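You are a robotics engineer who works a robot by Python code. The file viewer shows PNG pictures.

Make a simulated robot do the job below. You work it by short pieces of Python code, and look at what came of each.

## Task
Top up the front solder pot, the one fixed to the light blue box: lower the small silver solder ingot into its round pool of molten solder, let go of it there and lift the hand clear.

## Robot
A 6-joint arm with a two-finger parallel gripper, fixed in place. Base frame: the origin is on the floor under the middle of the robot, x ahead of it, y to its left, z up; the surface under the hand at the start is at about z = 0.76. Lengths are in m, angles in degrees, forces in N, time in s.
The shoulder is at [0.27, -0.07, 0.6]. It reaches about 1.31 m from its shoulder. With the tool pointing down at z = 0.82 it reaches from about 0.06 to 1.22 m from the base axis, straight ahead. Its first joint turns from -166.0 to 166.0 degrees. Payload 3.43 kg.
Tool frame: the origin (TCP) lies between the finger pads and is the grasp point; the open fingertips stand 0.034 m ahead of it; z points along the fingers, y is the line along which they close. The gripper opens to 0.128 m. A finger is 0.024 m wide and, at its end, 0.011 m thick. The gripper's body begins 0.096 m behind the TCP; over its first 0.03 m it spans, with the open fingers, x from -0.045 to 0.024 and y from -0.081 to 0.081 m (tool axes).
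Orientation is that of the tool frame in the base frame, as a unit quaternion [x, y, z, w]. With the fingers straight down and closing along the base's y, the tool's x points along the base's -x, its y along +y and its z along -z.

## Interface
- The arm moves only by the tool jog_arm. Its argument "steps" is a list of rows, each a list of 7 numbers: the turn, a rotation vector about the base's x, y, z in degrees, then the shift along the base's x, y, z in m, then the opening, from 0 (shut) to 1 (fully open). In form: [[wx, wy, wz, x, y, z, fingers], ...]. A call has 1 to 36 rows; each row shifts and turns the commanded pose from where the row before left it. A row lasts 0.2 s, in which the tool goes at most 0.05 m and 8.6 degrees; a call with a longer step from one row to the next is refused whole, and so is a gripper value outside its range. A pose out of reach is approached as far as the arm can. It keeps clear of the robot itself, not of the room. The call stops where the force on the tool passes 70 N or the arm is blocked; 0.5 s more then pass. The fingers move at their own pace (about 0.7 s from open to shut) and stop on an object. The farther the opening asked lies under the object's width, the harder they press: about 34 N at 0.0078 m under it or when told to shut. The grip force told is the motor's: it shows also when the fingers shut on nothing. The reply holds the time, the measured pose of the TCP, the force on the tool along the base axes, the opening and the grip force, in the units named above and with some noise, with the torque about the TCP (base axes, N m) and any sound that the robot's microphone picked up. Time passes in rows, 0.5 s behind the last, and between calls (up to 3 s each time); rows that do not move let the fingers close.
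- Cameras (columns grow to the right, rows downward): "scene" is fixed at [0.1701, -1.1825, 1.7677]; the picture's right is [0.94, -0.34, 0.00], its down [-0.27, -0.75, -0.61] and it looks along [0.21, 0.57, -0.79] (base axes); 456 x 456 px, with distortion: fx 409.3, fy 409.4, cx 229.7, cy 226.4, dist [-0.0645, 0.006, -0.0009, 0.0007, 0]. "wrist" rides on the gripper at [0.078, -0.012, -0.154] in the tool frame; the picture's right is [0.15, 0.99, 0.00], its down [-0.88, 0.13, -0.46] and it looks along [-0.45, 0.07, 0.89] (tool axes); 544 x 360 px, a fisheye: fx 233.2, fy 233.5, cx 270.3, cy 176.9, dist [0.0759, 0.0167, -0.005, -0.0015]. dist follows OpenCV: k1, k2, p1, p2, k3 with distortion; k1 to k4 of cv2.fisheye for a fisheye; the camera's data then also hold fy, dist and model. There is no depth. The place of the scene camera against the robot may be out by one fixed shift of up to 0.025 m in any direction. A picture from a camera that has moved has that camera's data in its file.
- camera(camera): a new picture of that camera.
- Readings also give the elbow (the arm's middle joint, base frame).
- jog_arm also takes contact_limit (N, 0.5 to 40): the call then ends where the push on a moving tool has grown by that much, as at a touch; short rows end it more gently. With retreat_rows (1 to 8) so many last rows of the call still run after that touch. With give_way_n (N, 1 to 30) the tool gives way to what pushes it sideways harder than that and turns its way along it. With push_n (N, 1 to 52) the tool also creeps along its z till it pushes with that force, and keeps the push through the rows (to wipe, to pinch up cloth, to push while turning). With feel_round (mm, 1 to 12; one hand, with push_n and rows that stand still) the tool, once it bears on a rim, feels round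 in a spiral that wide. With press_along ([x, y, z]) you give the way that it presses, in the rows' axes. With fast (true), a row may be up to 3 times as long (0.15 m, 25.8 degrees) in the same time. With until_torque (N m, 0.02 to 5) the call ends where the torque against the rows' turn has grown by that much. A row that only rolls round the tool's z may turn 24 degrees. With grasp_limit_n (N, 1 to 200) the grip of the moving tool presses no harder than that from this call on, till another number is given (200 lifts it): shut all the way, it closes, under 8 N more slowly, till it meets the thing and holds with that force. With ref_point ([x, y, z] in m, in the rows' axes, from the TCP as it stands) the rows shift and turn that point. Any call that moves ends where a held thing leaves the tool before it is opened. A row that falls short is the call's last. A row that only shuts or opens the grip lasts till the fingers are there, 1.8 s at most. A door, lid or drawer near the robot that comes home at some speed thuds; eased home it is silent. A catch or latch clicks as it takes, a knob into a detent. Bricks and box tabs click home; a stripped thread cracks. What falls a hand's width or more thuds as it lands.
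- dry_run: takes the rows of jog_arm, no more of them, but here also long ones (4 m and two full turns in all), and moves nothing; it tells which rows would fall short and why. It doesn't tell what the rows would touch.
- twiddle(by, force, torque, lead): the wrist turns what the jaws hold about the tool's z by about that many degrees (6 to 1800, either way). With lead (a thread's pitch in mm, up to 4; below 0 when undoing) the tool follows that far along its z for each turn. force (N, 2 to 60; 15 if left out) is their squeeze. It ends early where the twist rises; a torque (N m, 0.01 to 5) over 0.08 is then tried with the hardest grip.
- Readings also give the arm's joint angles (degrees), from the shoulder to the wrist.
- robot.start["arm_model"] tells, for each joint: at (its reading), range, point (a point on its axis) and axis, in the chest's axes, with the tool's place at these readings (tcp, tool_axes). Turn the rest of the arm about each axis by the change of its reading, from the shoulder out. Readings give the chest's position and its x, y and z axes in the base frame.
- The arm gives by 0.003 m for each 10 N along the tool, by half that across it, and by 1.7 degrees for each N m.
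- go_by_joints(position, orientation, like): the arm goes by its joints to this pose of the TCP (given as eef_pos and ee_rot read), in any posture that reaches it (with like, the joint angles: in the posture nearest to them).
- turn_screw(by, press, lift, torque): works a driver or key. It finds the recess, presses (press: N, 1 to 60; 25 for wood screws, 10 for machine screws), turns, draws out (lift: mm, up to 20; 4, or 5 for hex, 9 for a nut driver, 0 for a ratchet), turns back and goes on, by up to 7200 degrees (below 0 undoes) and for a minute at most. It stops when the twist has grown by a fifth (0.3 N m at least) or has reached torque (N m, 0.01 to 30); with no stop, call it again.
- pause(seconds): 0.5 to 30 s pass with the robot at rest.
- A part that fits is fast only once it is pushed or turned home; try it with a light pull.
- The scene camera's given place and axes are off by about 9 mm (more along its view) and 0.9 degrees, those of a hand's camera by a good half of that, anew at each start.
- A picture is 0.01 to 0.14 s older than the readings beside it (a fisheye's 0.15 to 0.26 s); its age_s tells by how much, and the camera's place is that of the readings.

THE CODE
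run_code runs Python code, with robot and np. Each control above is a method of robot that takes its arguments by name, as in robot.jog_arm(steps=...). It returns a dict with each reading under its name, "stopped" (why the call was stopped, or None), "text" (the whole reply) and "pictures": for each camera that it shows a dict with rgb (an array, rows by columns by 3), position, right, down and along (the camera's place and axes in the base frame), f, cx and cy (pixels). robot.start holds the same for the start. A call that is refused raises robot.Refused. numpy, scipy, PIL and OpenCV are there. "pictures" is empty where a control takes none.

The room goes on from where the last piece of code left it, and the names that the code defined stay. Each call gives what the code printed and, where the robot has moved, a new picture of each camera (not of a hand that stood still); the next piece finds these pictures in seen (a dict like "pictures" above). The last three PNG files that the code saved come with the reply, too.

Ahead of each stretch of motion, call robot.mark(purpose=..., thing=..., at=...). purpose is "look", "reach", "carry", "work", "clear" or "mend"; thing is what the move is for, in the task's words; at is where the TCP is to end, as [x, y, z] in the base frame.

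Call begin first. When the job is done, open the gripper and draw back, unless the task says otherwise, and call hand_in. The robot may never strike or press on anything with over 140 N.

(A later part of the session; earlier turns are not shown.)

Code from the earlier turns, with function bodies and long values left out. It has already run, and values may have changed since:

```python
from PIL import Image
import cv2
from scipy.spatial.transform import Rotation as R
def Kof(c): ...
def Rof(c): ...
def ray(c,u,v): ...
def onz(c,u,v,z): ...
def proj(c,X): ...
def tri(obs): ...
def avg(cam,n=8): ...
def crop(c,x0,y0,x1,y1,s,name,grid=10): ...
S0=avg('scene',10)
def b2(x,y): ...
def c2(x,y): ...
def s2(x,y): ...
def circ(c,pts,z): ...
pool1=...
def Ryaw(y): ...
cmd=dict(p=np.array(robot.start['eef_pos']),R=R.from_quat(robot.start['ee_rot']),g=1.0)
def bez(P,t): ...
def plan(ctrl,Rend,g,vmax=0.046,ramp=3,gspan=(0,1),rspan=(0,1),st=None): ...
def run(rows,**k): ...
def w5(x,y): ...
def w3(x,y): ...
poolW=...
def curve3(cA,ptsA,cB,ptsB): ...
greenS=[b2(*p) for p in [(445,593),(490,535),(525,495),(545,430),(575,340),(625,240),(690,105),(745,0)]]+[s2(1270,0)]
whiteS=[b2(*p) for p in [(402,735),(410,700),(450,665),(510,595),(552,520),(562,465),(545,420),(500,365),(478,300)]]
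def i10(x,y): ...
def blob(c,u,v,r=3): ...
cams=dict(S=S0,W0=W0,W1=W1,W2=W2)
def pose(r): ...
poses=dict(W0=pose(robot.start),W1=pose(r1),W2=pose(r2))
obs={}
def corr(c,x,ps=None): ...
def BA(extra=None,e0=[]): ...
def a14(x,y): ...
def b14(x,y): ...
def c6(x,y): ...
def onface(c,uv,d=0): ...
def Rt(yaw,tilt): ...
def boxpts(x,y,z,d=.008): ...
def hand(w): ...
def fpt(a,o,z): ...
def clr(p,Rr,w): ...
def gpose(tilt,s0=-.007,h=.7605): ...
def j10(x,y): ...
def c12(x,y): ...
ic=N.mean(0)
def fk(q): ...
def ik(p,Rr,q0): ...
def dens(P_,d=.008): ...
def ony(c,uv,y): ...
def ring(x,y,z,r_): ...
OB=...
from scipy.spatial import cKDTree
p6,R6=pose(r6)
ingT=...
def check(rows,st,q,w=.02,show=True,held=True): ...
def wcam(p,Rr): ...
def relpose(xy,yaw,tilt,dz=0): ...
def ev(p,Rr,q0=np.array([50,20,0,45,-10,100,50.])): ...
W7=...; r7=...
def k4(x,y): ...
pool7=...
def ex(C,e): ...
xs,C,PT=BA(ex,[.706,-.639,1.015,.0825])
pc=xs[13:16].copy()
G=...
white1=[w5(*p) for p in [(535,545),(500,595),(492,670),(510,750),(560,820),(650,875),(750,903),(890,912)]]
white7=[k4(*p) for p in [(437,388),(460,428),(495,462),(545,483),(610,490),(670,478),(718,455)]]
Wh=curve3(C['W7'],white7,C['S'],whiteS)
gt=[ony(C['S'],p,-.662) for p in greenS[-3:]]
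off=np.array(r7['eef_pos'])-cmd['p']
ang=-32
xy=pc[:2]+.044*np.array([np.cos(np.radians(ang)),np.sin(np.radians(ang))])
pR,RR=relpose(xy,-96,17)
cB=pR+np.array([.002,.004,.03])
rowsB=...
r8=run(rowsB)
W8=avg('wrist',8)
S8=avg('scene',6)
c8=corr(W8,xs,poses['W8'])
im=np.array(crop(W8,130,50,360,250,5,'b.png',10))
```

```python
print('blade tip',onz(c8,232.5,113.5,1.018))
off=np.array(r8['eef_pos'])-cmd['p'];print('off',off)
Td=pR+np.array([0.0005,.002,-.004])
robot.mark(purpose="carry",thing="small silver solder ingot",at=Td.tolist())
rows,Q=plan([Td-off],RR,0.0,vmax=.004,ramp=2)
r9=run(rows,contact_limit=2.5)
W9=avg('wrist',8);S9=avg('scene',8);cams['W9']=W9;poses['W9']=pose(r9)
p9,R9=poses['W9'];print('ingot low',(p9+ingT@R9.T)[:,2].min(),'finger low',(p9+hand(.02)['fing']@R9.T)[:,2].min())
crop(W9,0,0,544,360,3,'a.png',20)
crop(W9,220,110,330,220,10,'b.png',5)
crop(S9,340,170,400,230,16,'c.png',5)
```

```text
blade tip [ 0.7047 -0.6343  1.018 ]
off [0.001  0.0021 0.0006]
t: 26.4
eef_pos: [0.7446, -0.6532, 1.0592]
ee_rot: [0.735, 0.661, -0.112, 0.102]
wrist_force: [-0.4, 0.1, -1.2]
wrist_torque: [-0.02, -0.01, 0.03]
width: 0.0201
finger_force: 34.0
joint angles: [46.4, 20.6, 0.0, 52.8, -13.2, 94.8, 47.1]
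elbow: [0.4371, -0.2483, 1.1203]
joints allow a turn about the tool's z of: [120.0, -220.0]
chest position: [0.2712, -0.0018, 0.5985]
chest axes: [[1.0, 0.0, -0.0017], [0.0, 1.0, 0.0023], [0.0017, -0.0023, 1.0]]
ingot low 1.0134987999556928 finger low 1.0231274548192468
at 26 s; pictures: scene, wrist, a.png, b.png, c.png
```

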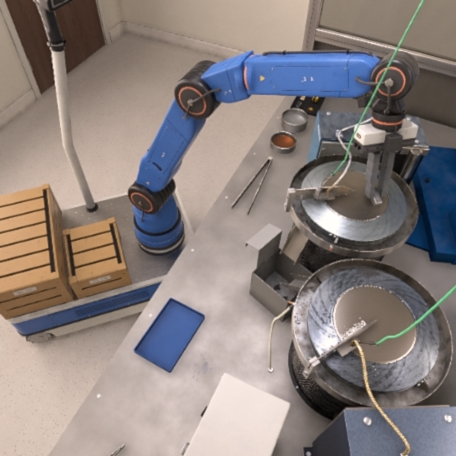

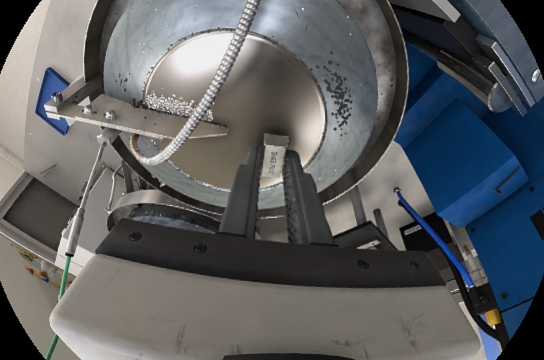

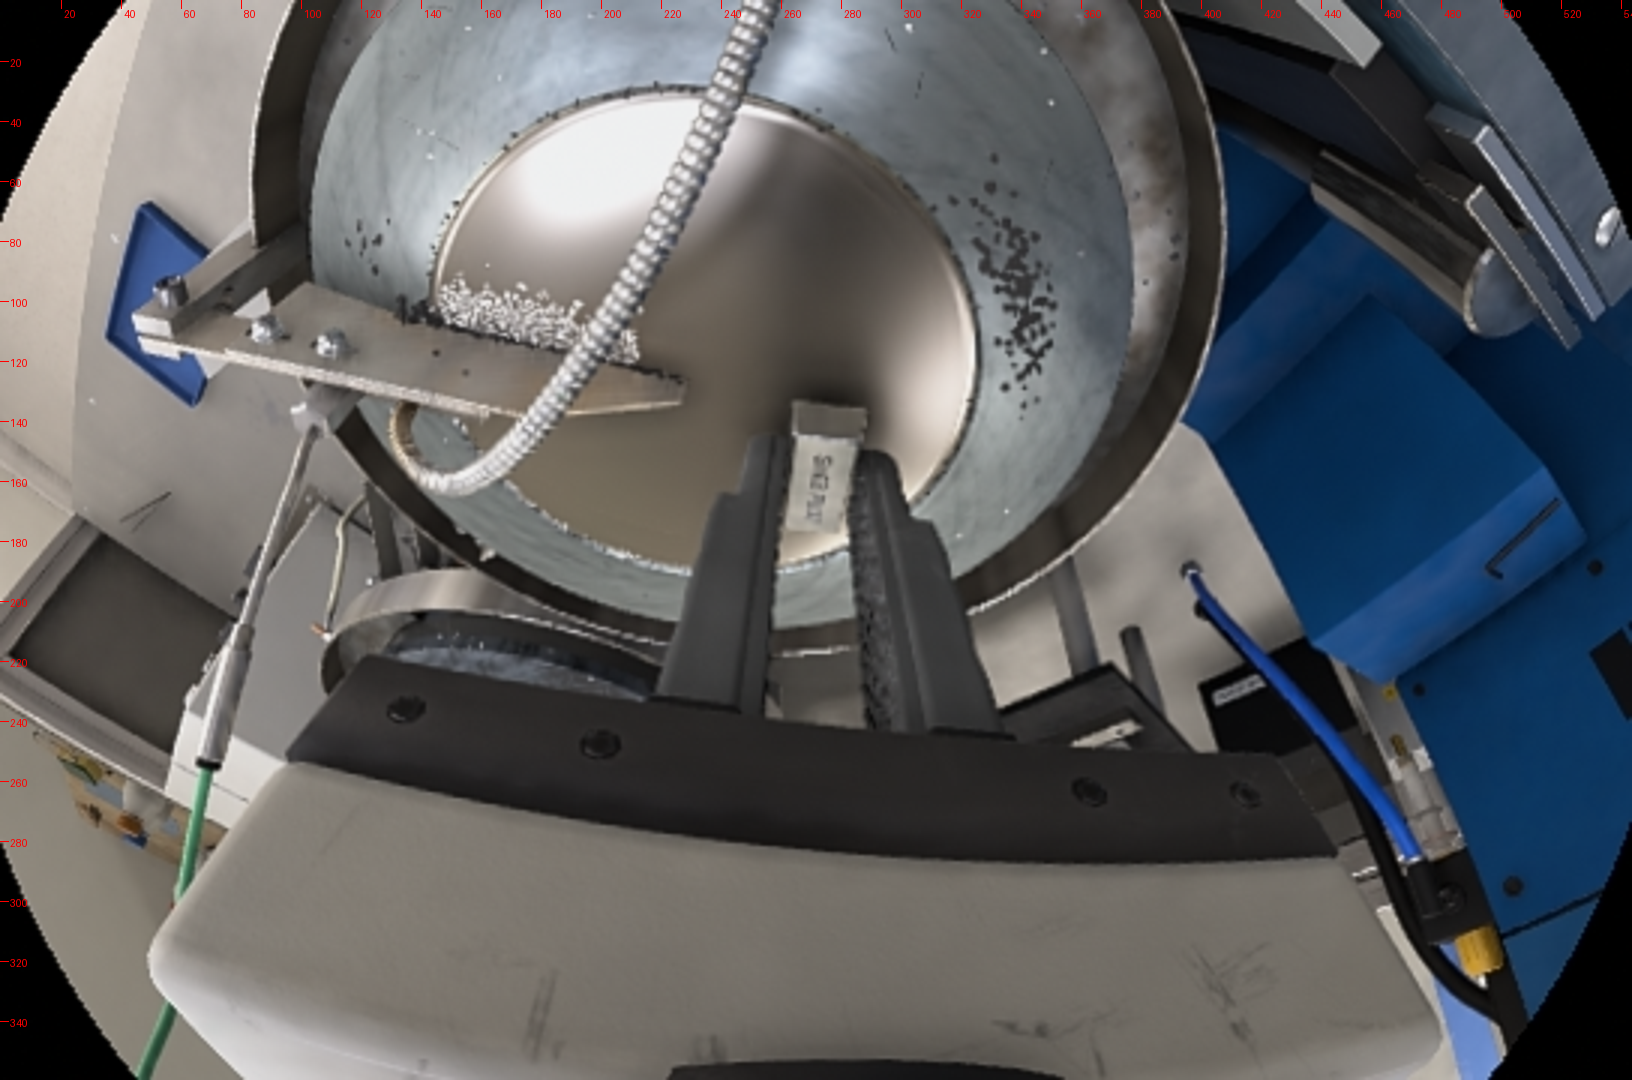

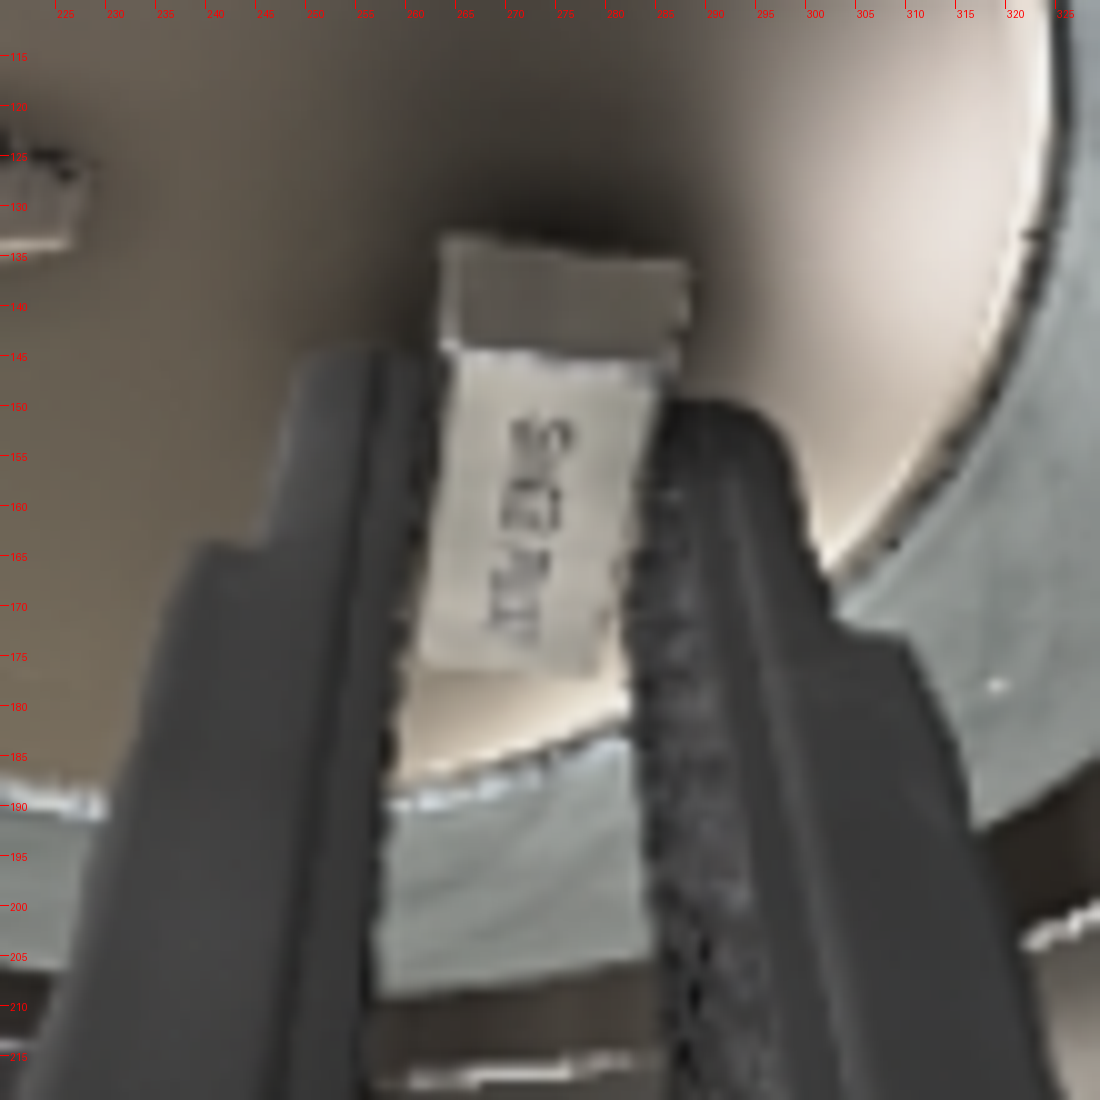

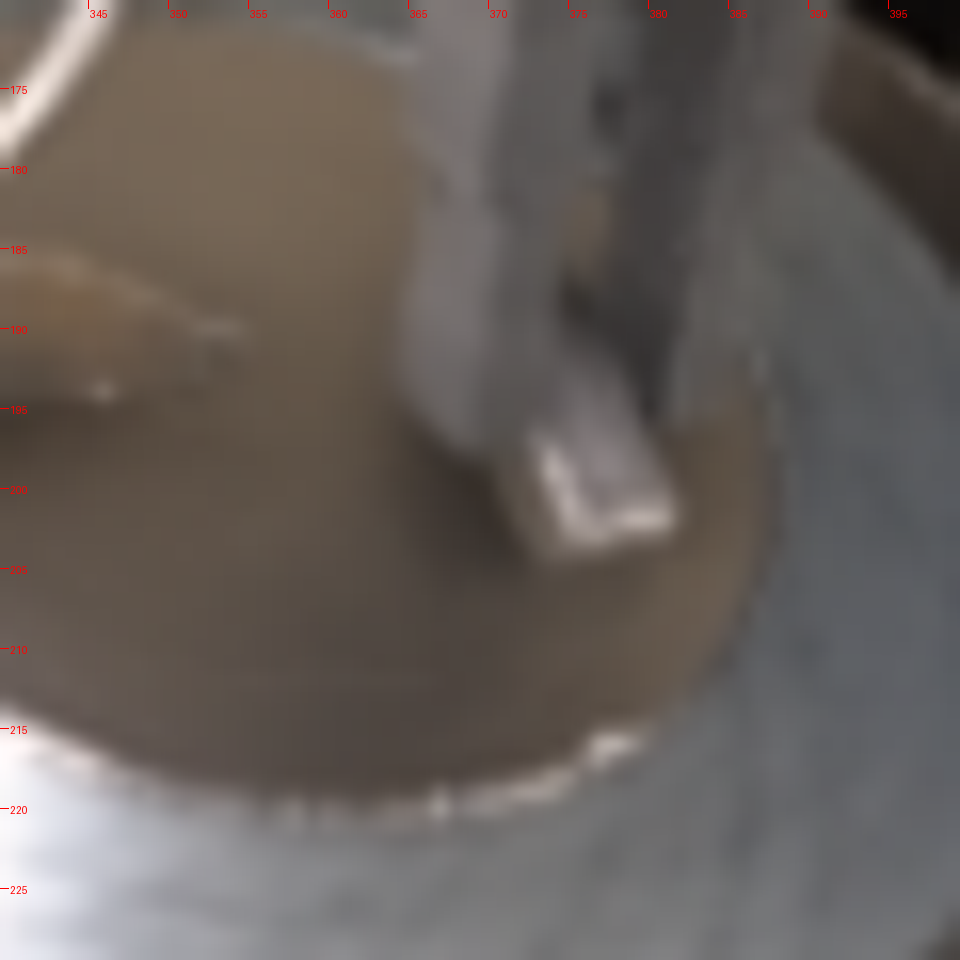

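```python
obs['tipfoot']={'W8':(232.5,113),'W9':(228,126),'W7':k4(555,392),'W1':w5(617,735)}
del obs['bladetip']
obs['greenend']['W8']=w3(273,667);obs['greenend']['W9']=w3(208,766)
obs['bb1']['W8']=w3(326,293);obs['bb1']['W9']=w3(265,328);obs['bb2']['W8']=w3(388,304);obs['bb2']['W9']=w3(331,343)
pool8=[w3(*p) for p in[(480,230),(510,170),(560,125),(620,97),(690,88),(800,108),(870,150),(925,215),(955,300),(948,380),(915,445),(680,520),(610,495),(550,455)]]
pool9=[w3(*p) for p in[(436,265),(462,195),(515,138),(590,100),(670,88),(800,112),(880,165),(945,245),(978,345),(965,435),(925,500),(800,563),(660,568),(580,545),(520,505)]]
def ex(C,e):
    out=[]
    for n,pts in(('S',pool1),('W1',poolW),('W7',pool7),('W8',pool8),('W9',pool9)):
        X=np.array([onz(C[n],u,v,e[2])[:2] for u,v in pts]);out+=list((np.hypot(*(X-e[:2]).T)-e[3])/.0015)
    return out
import io,contextlib
with contextlib.redirect_stdout(io.StringIO()): xs,C,PT=BA(ex,[*pc,.0825])
print(xs[:17],PT['tipfoot'],[np.round(proj(C[n],PT['tipfoot'])[0]-uv,1) for n,uv in obs['tipfoot'].items()])
cornT=(np.array([[a,b*(.0105 if z==0 else .0087),z] for z in(0,.012) for a,b in[(-.025,-1),(.025,-1),(.025,1),(-.025,1)]])@R.from_euler('z',-14,degrees=True).as_matrix().T+np.r_[ic[:2],.7593]-p6)@R6
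cornT[:,1]-=cornT[:,1].mean()
ims=[]
for Sx,k,(x0,y0) in((S8,'W8',(363,170)),(S9,'W9',(360,181))):
    p,Rm=poses[k];uv=proj(C['S'],p+cornT@Rm.T);print(k,uv.round(1).tolist(),(p+cornT@Rm.T)[:,2])
    a=np.clip((Sx['rgb'][y0:y0+30,x0:x0+28].astype(float)-40)*2,0,255).astype(np.uint8);a=cv2.resize(a,None,fx=24,fy=24,interpolation=cv2.INTER_CUBIC)
    for u,v in uv: cv2.circle(a,(int((u-x0+.5)*24),int((v-y0+.5)*24)),3,(255,0,0),-1)
    ims.append(a)
Image.fromarray(np.hstack(ims)).save('a.png')
```

```text
[ 0.0115  0.0213 -0.0078 -0.01   -0.0163  0.0108  0.0034 -0.0028 -0.0084
  0.0008 -0.0038 -0.0039  0.7582  0.707  -0.637   1.0178  0.0825] [ 0.7063 -0.6316  1.0247] [array([0.5, 1.3]), array([-0.9, -0.4]), array([-0.3, -0.5]), array([0.3, 2.6])]
W8 [[368.2, 176.6], [375.4, 194.8], [383.4, 193.4], [376.1, 175.4], [370.8, 174.0], [378.1, 192.3], [384.8, 191.1], [377.4, 172.9]] [1.0578 1.0453 1.0454 1.0579 1.0694 1.0569 1.057  1.0695]
W9 [[365.0, 187.8], [371.9, 205.8], [379.8, 204.4], [372.7, 186.5], [367.5, 185.4], [374.6, 203.5], [381.1, 202.3], [373.9, 184.3]] [1.026  1.0135 1.0136 1.0261 1.0376 1.0251 1.0252 1.0377]
at 26 s; pictures: a.png
```

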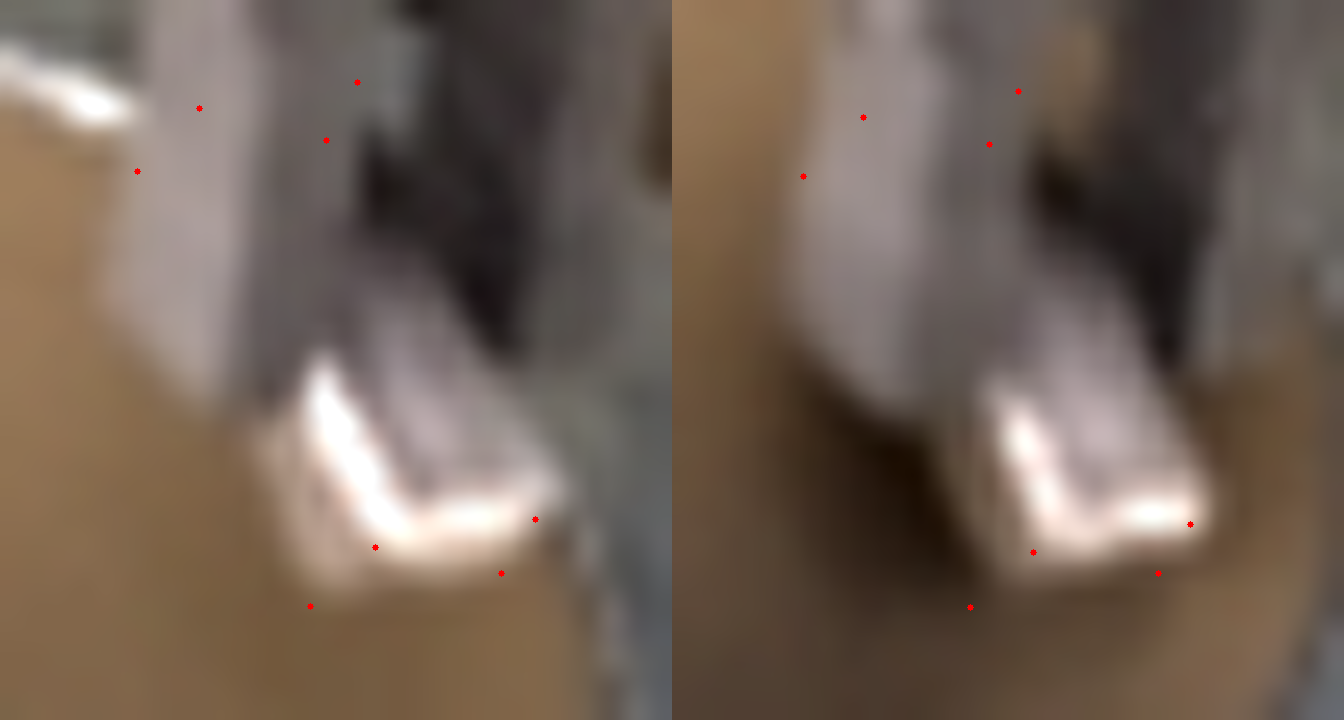

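```python
robot.mark(purpose="clear",thing="small silver solder ingot",at=p9.tolist())
r10=run([[0,0,0,0,0,0,.24]])
W10=avg('wrist',6);S10=avg('scene',6)
crop(W10,220,110,330,220,10,'b.png',5)
crop(S10,340,170,400,230,16,'c.png',5)
```

```text
t: 27.2
eef_pos: [0.7453, -0.6529, 1.0597]
ee_rot: [0.735, 0.662, -0.11, 0.098]
wrist_force: [-0.9, 0.4, 0.4]
mean force: [-0.06, 0.03, -1.06]
wrist_torque: [-0.02, 0.0, -0.03]
width: 0.0314
finger_force: 0.1
joint angles: [46.5, 20.8, 0.0, 52.4, -12.9, 95.3, 47.0]
elbow: [0.4351, -0.248, 1.1186]
joints allow a turn about the tool's z of: [120.0, -220.0]
chest position: [0.2712, -0.0018, 0.5985]
chest axes: [[1.0, 0.0, -0.0017], [0.0, 1.0, 0.0023], [0.0017, -0.0023, 1.0]]
at 29 s; pictures: scene, wrist, b.png, c.png
```

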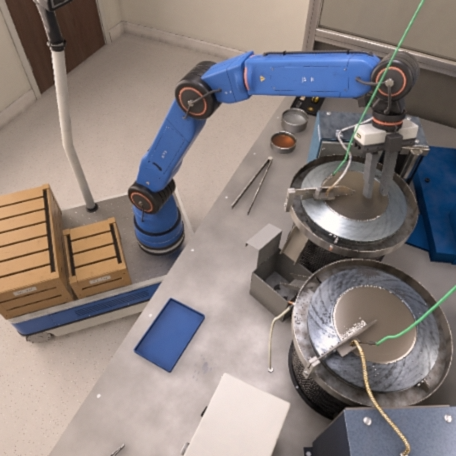

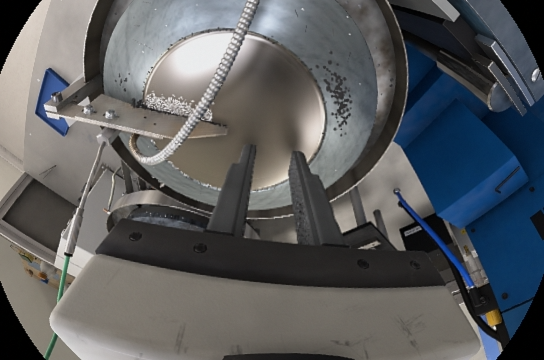

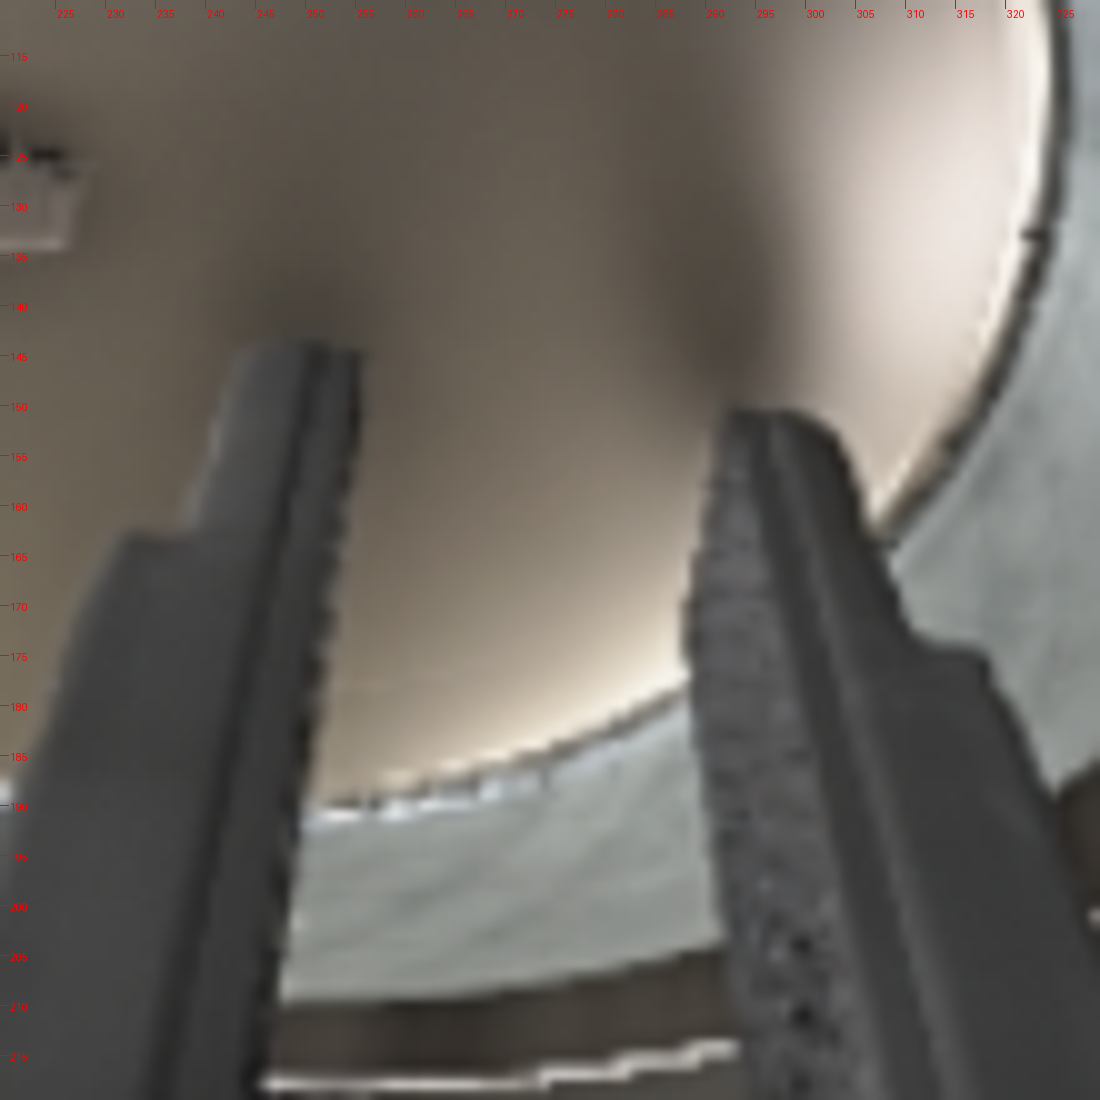

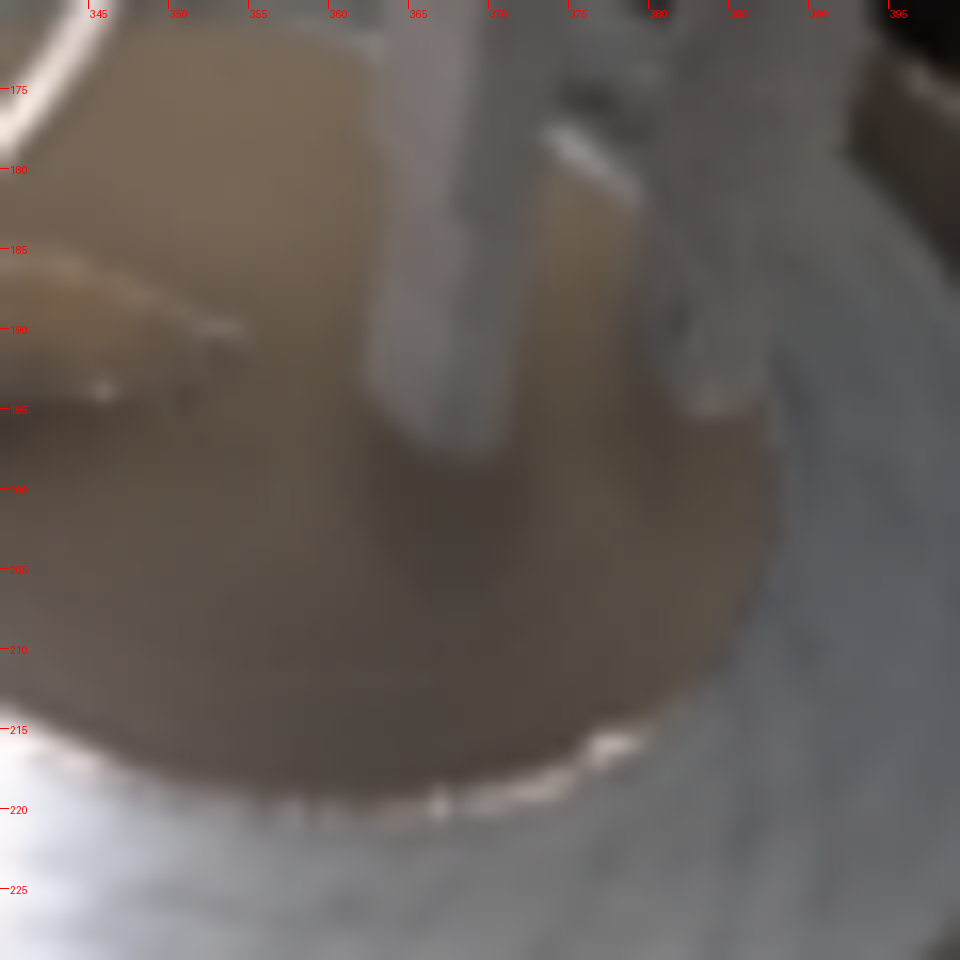

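```python
E=np.array([.66,-.46,1.22])
rowsC,QC=plan([np.array(p)-off for p in[(.752,-.645,1.14),(.78,-.58,1.22),E]],Rt(-90,28),1.0,vmax=.036,ramp=3,gspan=(.45,1),rspan=(.1,.7))
check(rowsC[:6],cmd,np.array(r10['joint angles']),w=.04,held=False);print()
check(rowsC,cmd,np.array(r10['joint angles']),w=.1,held=False)
print([round(w[6],2) for w in rowsC],robot.dry_run(steps=rowsC)['text'])
```

```text
[ 0.747 -0.65   1.066] [ 46.  21.   0.  51. -13.  96.  47.] {'green': 0.054, 'white': 0.032, 'blade': 0.011, 'pots': 0.085, 'box': 0.129}
[ 0.748 -0.647  1.083] [ 46.  22.   0.  48. -13.  99.  47.] {'green': 0.053, 'white': 0.035, 'blade': 0.019, 'pots': 0.09, 'box': 0.138}
[ 0.751 -0.64   1.108] [ 45.  23.   0.  44. -14. 101.  46.] {'green': 0.056, 'white': 0.037, 'blade': 0.042, 'pots': 0.102, 'box': 0.139}
[ 0.753 -0.625  1.138] [ 44.  23.   0.  40. -16. 103.  45.] {'green': 0.062, 'white': 0.041, 'blade': 0.069, 'pots': 0.119, 'box': 0.138}
[ 0.751 -0.604  1.165] [ 42.  22.   0.  38. -18. 105.  44.] {'green': 0.074, 'white': 0.046, 'blade': 0.094, 'pots': 0.137, 'box': 0.136}
[ 0.744 -0.578  1.186] [ 40.  19.   0.  40. -19. 104.  44.] {'green': 0.092, 'white': 0.062, 'blade': 0.118, 'pots': 0.153, 'box': 0.136}

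[ 0.747 -0.65   1.066] [ 46.  21.   0.  51. -13.  96.  47.] {'green': 0.054, 'white': 0.012, 'blade': 0.006, 'pots': 0.058, 'box': 0.129}
[ 0.748 -0.647  1.083] [ 46.  22.   0.  48. -13.  99.  47.] {'green': 0.053, 'white': 0.014, 'blade': 0.008, 'pots': 0.064, 'box': 0.136}
[ 0.751 -0.64   1.108] [ 45.  23.   0.  44. -14. 101.  46.] {'green': 0.056, 'white': 0.017, 'blade': 0.027, 'pots': 0.079, 'box': 0.137}
[ 0.753 -0.625  1.138] [ 44.  23.   0.  40. -16. 103.  45.] {'green': 0.062, 'white': 0.023, 'blade': 0.056, 'pots': 0.101, 'box': 0.136}
[ 0.751 -0.604  1.165] [ 42.  22.   0.  38. -18. 105.  44.] {'green': 0.074, 'white': 0.038, 'blade': 0.085, 'pots': 0.124, 'box': 0.135}
[ 0.744 -0.578  1.186] [ 40.  19.   0.  40. -19. 104.  44.] {'green': 0.092, 'white': 0.06, 'blade': 0.112, 'pots': 0.143, 'box': 0.136}
[ 0.732 -0.551  1.201] [ 38.  15.   0.  44. -21. 103.  44.] {'green': 0.112, 'white': 0.083, 'blade': 0.136, 'pots': 0.156, 'box': 0.138}
[ 0.715 -0.524  1.211] [ 37.  11.   0.  49. -23. 101.  45.] {'green': 0.125, 'white': 0.105, 'blade': 0.155, 'pots': 0.164, 'box': 0.139}
[ 0.694 -0.497  1.217] [ 36.   8.   0.  53. -23. 101.  46.] {'green': 0.145, 'white': 0.109, 'blade': 0.171, 'pots': 0.167, 'box': 0.142}
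[ 0.677 -0.477  1.219] [ 35.   5.   0.  56. -23. 101.  47.] {'green': 0.164, 'white': 0.114, 'blade': 0.182, 'pots': 0.169, 'box': 0.144}
[ 0.665 -0.465  1.22 ] [ 35.   3.   0.  58. -23. 101.  47.] {'green': 0.176, 'white': 0.118, 'blade': 0.188, 'pots': 0.17, 'box': 0.145}
[ 0.66 -0.46  1.22] [ 35.   2.   0.  59. -23. 101.  47.] {'green': 0.181, 'white': 0.12, 'blade': 0.19, 'pots': 0.17, 'box': 0.144}
[0.24, 0.24, 0.24, 0.24, 0.24, 0.31, 0.46, 0.62, 0.77, 0.89, 0.97, 1.0] every row is in reach
at 29 s; pictures: scene, wrist
```

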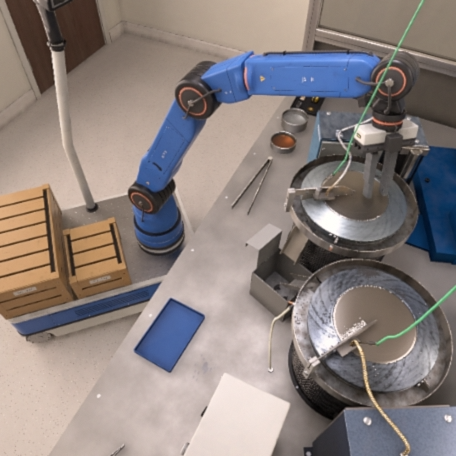

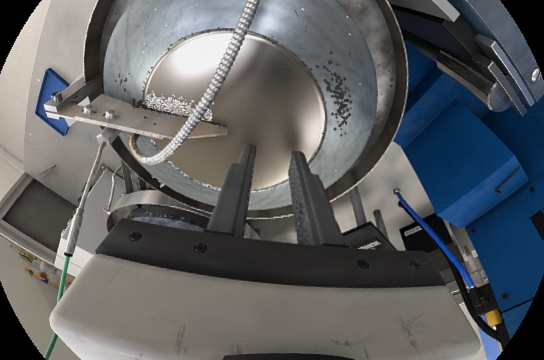

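```python
robot.mark(purpose="clear",thing="front solder pot",at=E.tolist())
r11=run(rowsC)
W11=avg('wrist',4);S11=avg('scene',6)
Image.fromarray(np.hstack([S0['rgb'],S11['rgb']])).resize((1824,912),Image.LANCZOS).save('a.png')
crop(W11,0,0,544,360,3,'b.png',0)
```

```text
t: 31.9
eef_pos: [0.6593, -0.4615, 1.2191]
ee_rot: [0.686, 0.686, -0.171, 0.171]
wrist_force: [0.1, 0.6, 0.2]
wrist_torque: [0.0, -0.01, -0.01]
width: 0.1278
finger_force: 0.0
joint angles: [35.0, 2.3, 0.0, 58.9, -23.1, 100.9, 47.1]
elbow: [0.3243, -0.1091, 1.1712]
joints allow a turn about the tool's z of: [120.0, -220.0]
chest position: [0.2711, -0.0012, 0.5986]
chest axes: [[1.0, 0.0, -0.0014], [0.0, 1.0, 0.0014], [0.0014, -0.0014, 1.0]]
at 32 s; pictures: scene, wrist, a.png, b.png
```

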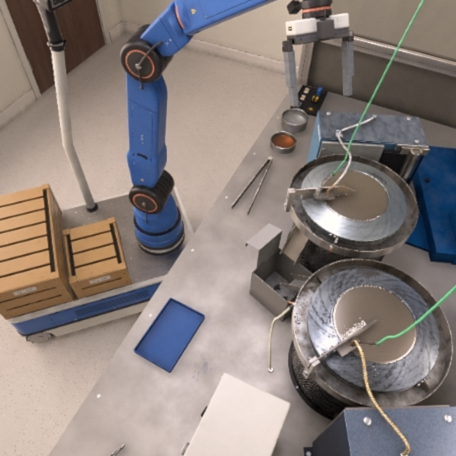

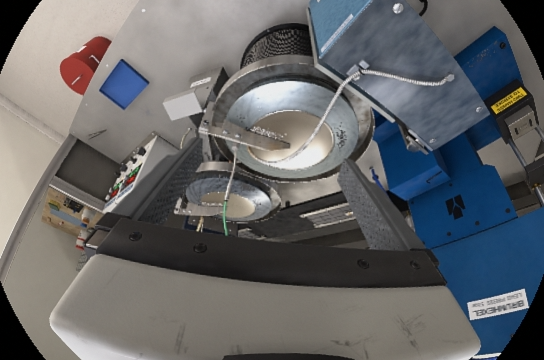

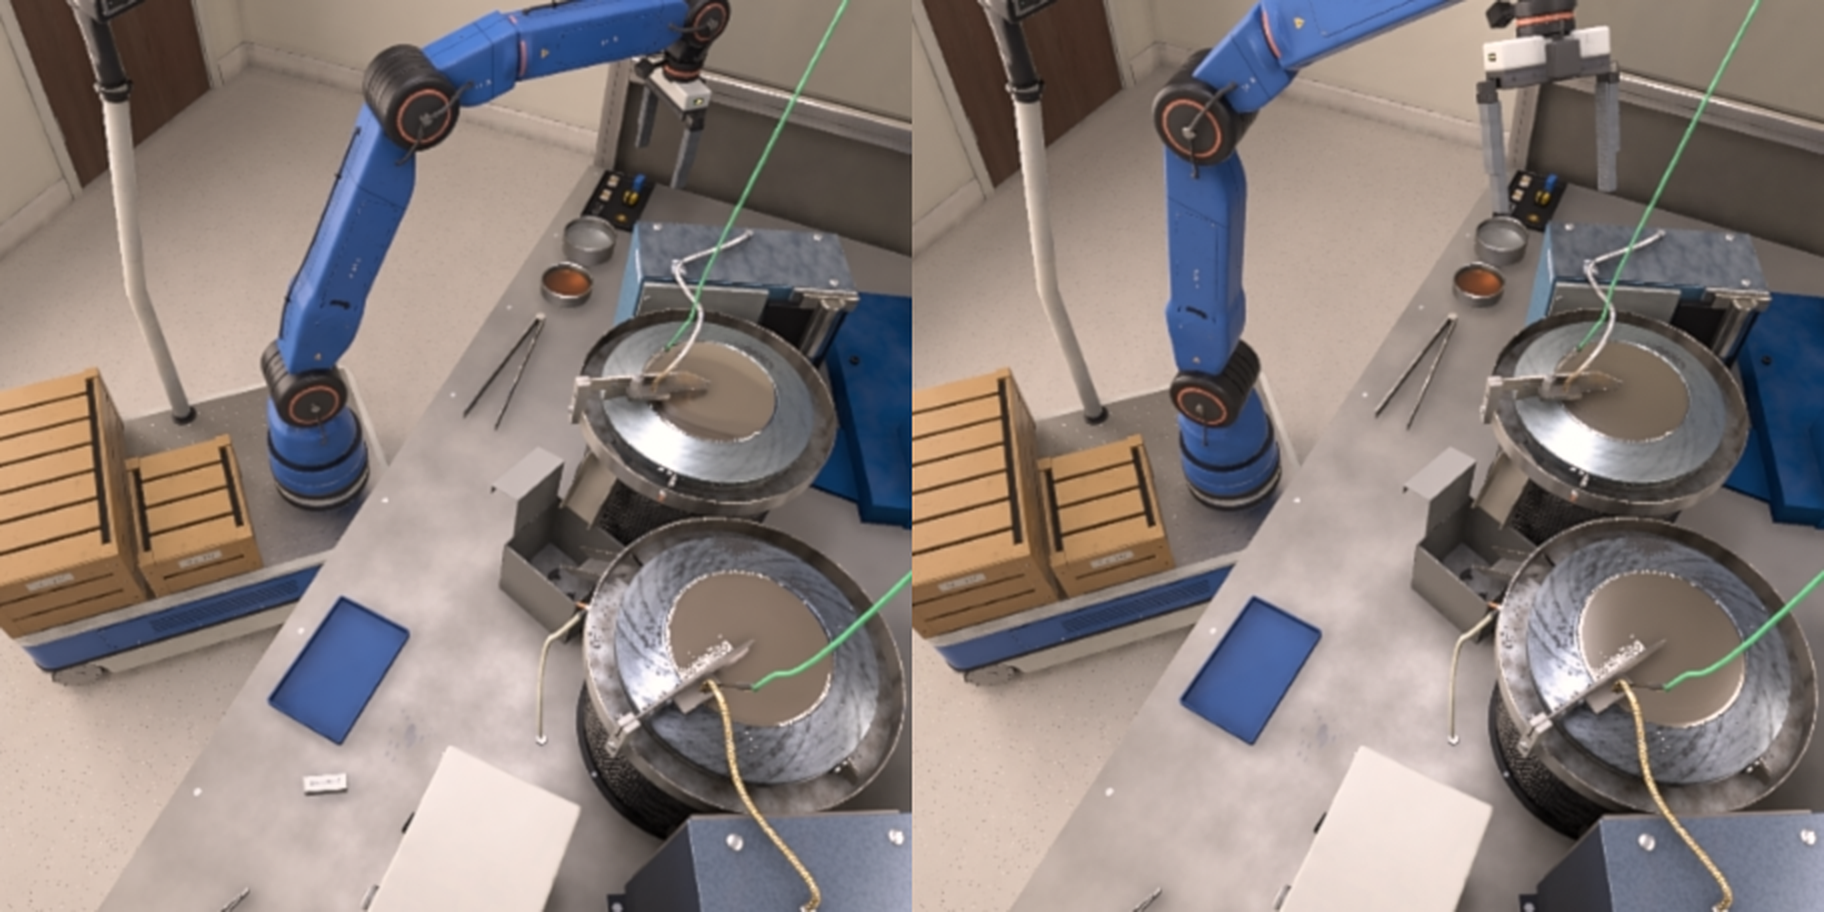

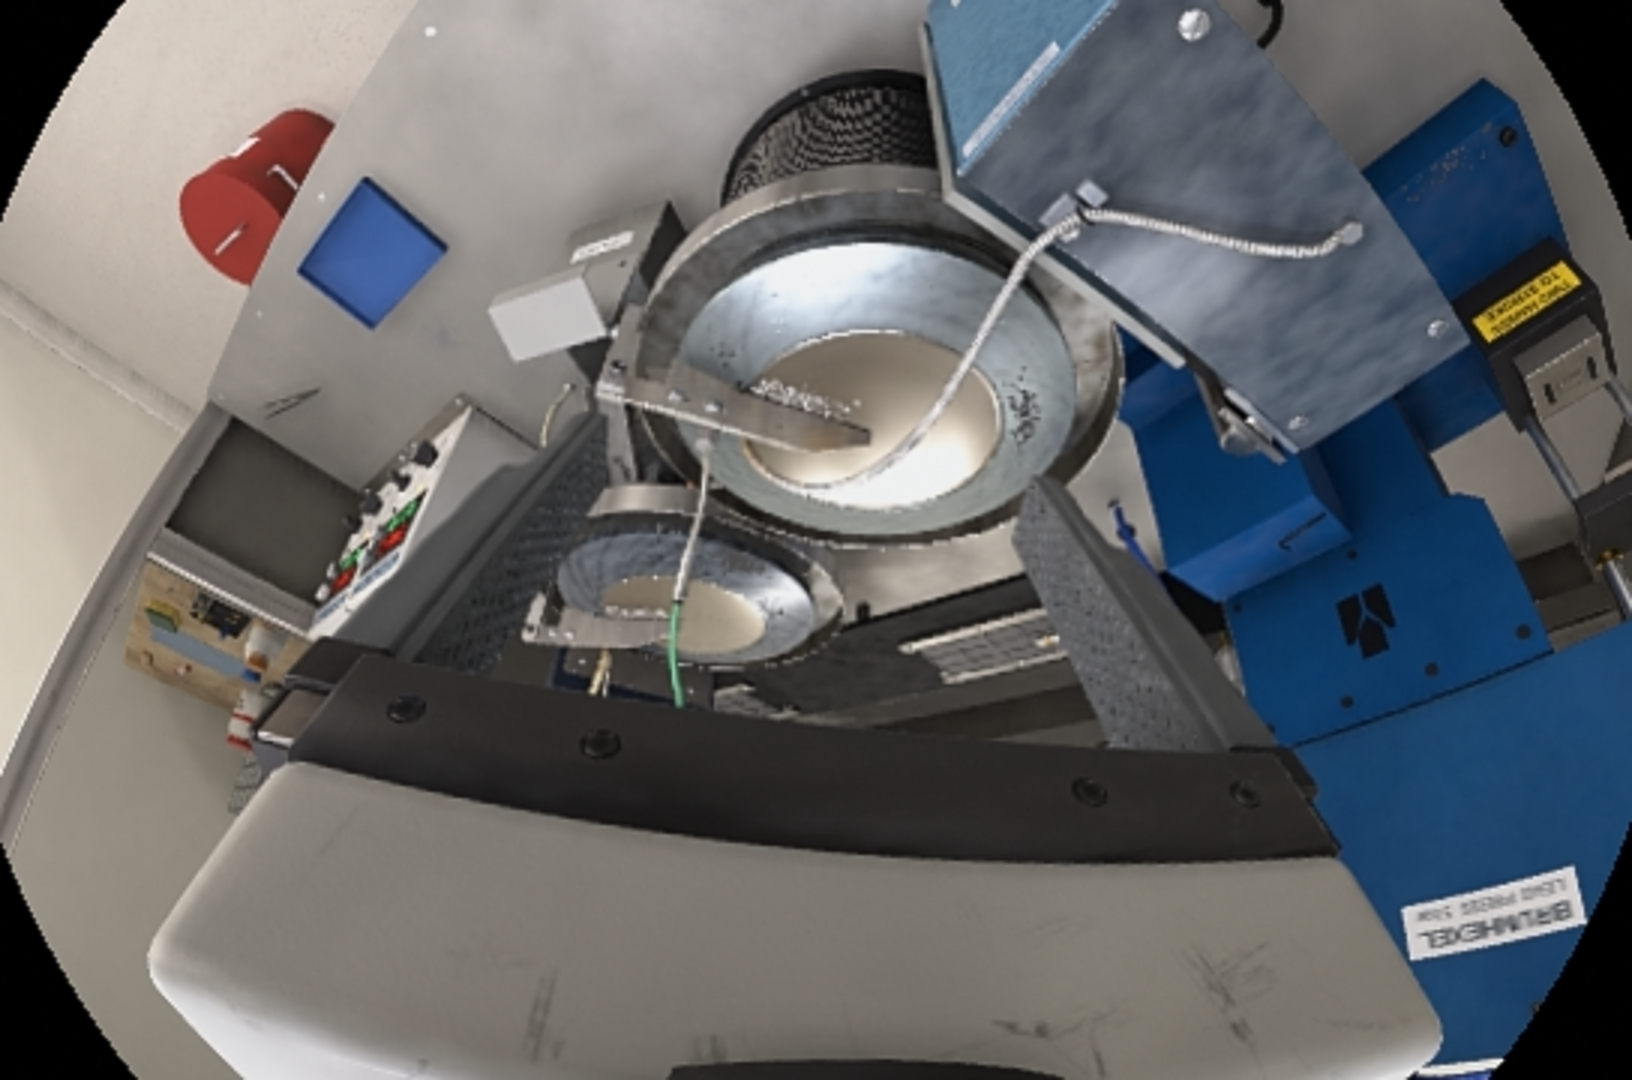

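Request:
hand_in()

```text
Handed in.
```

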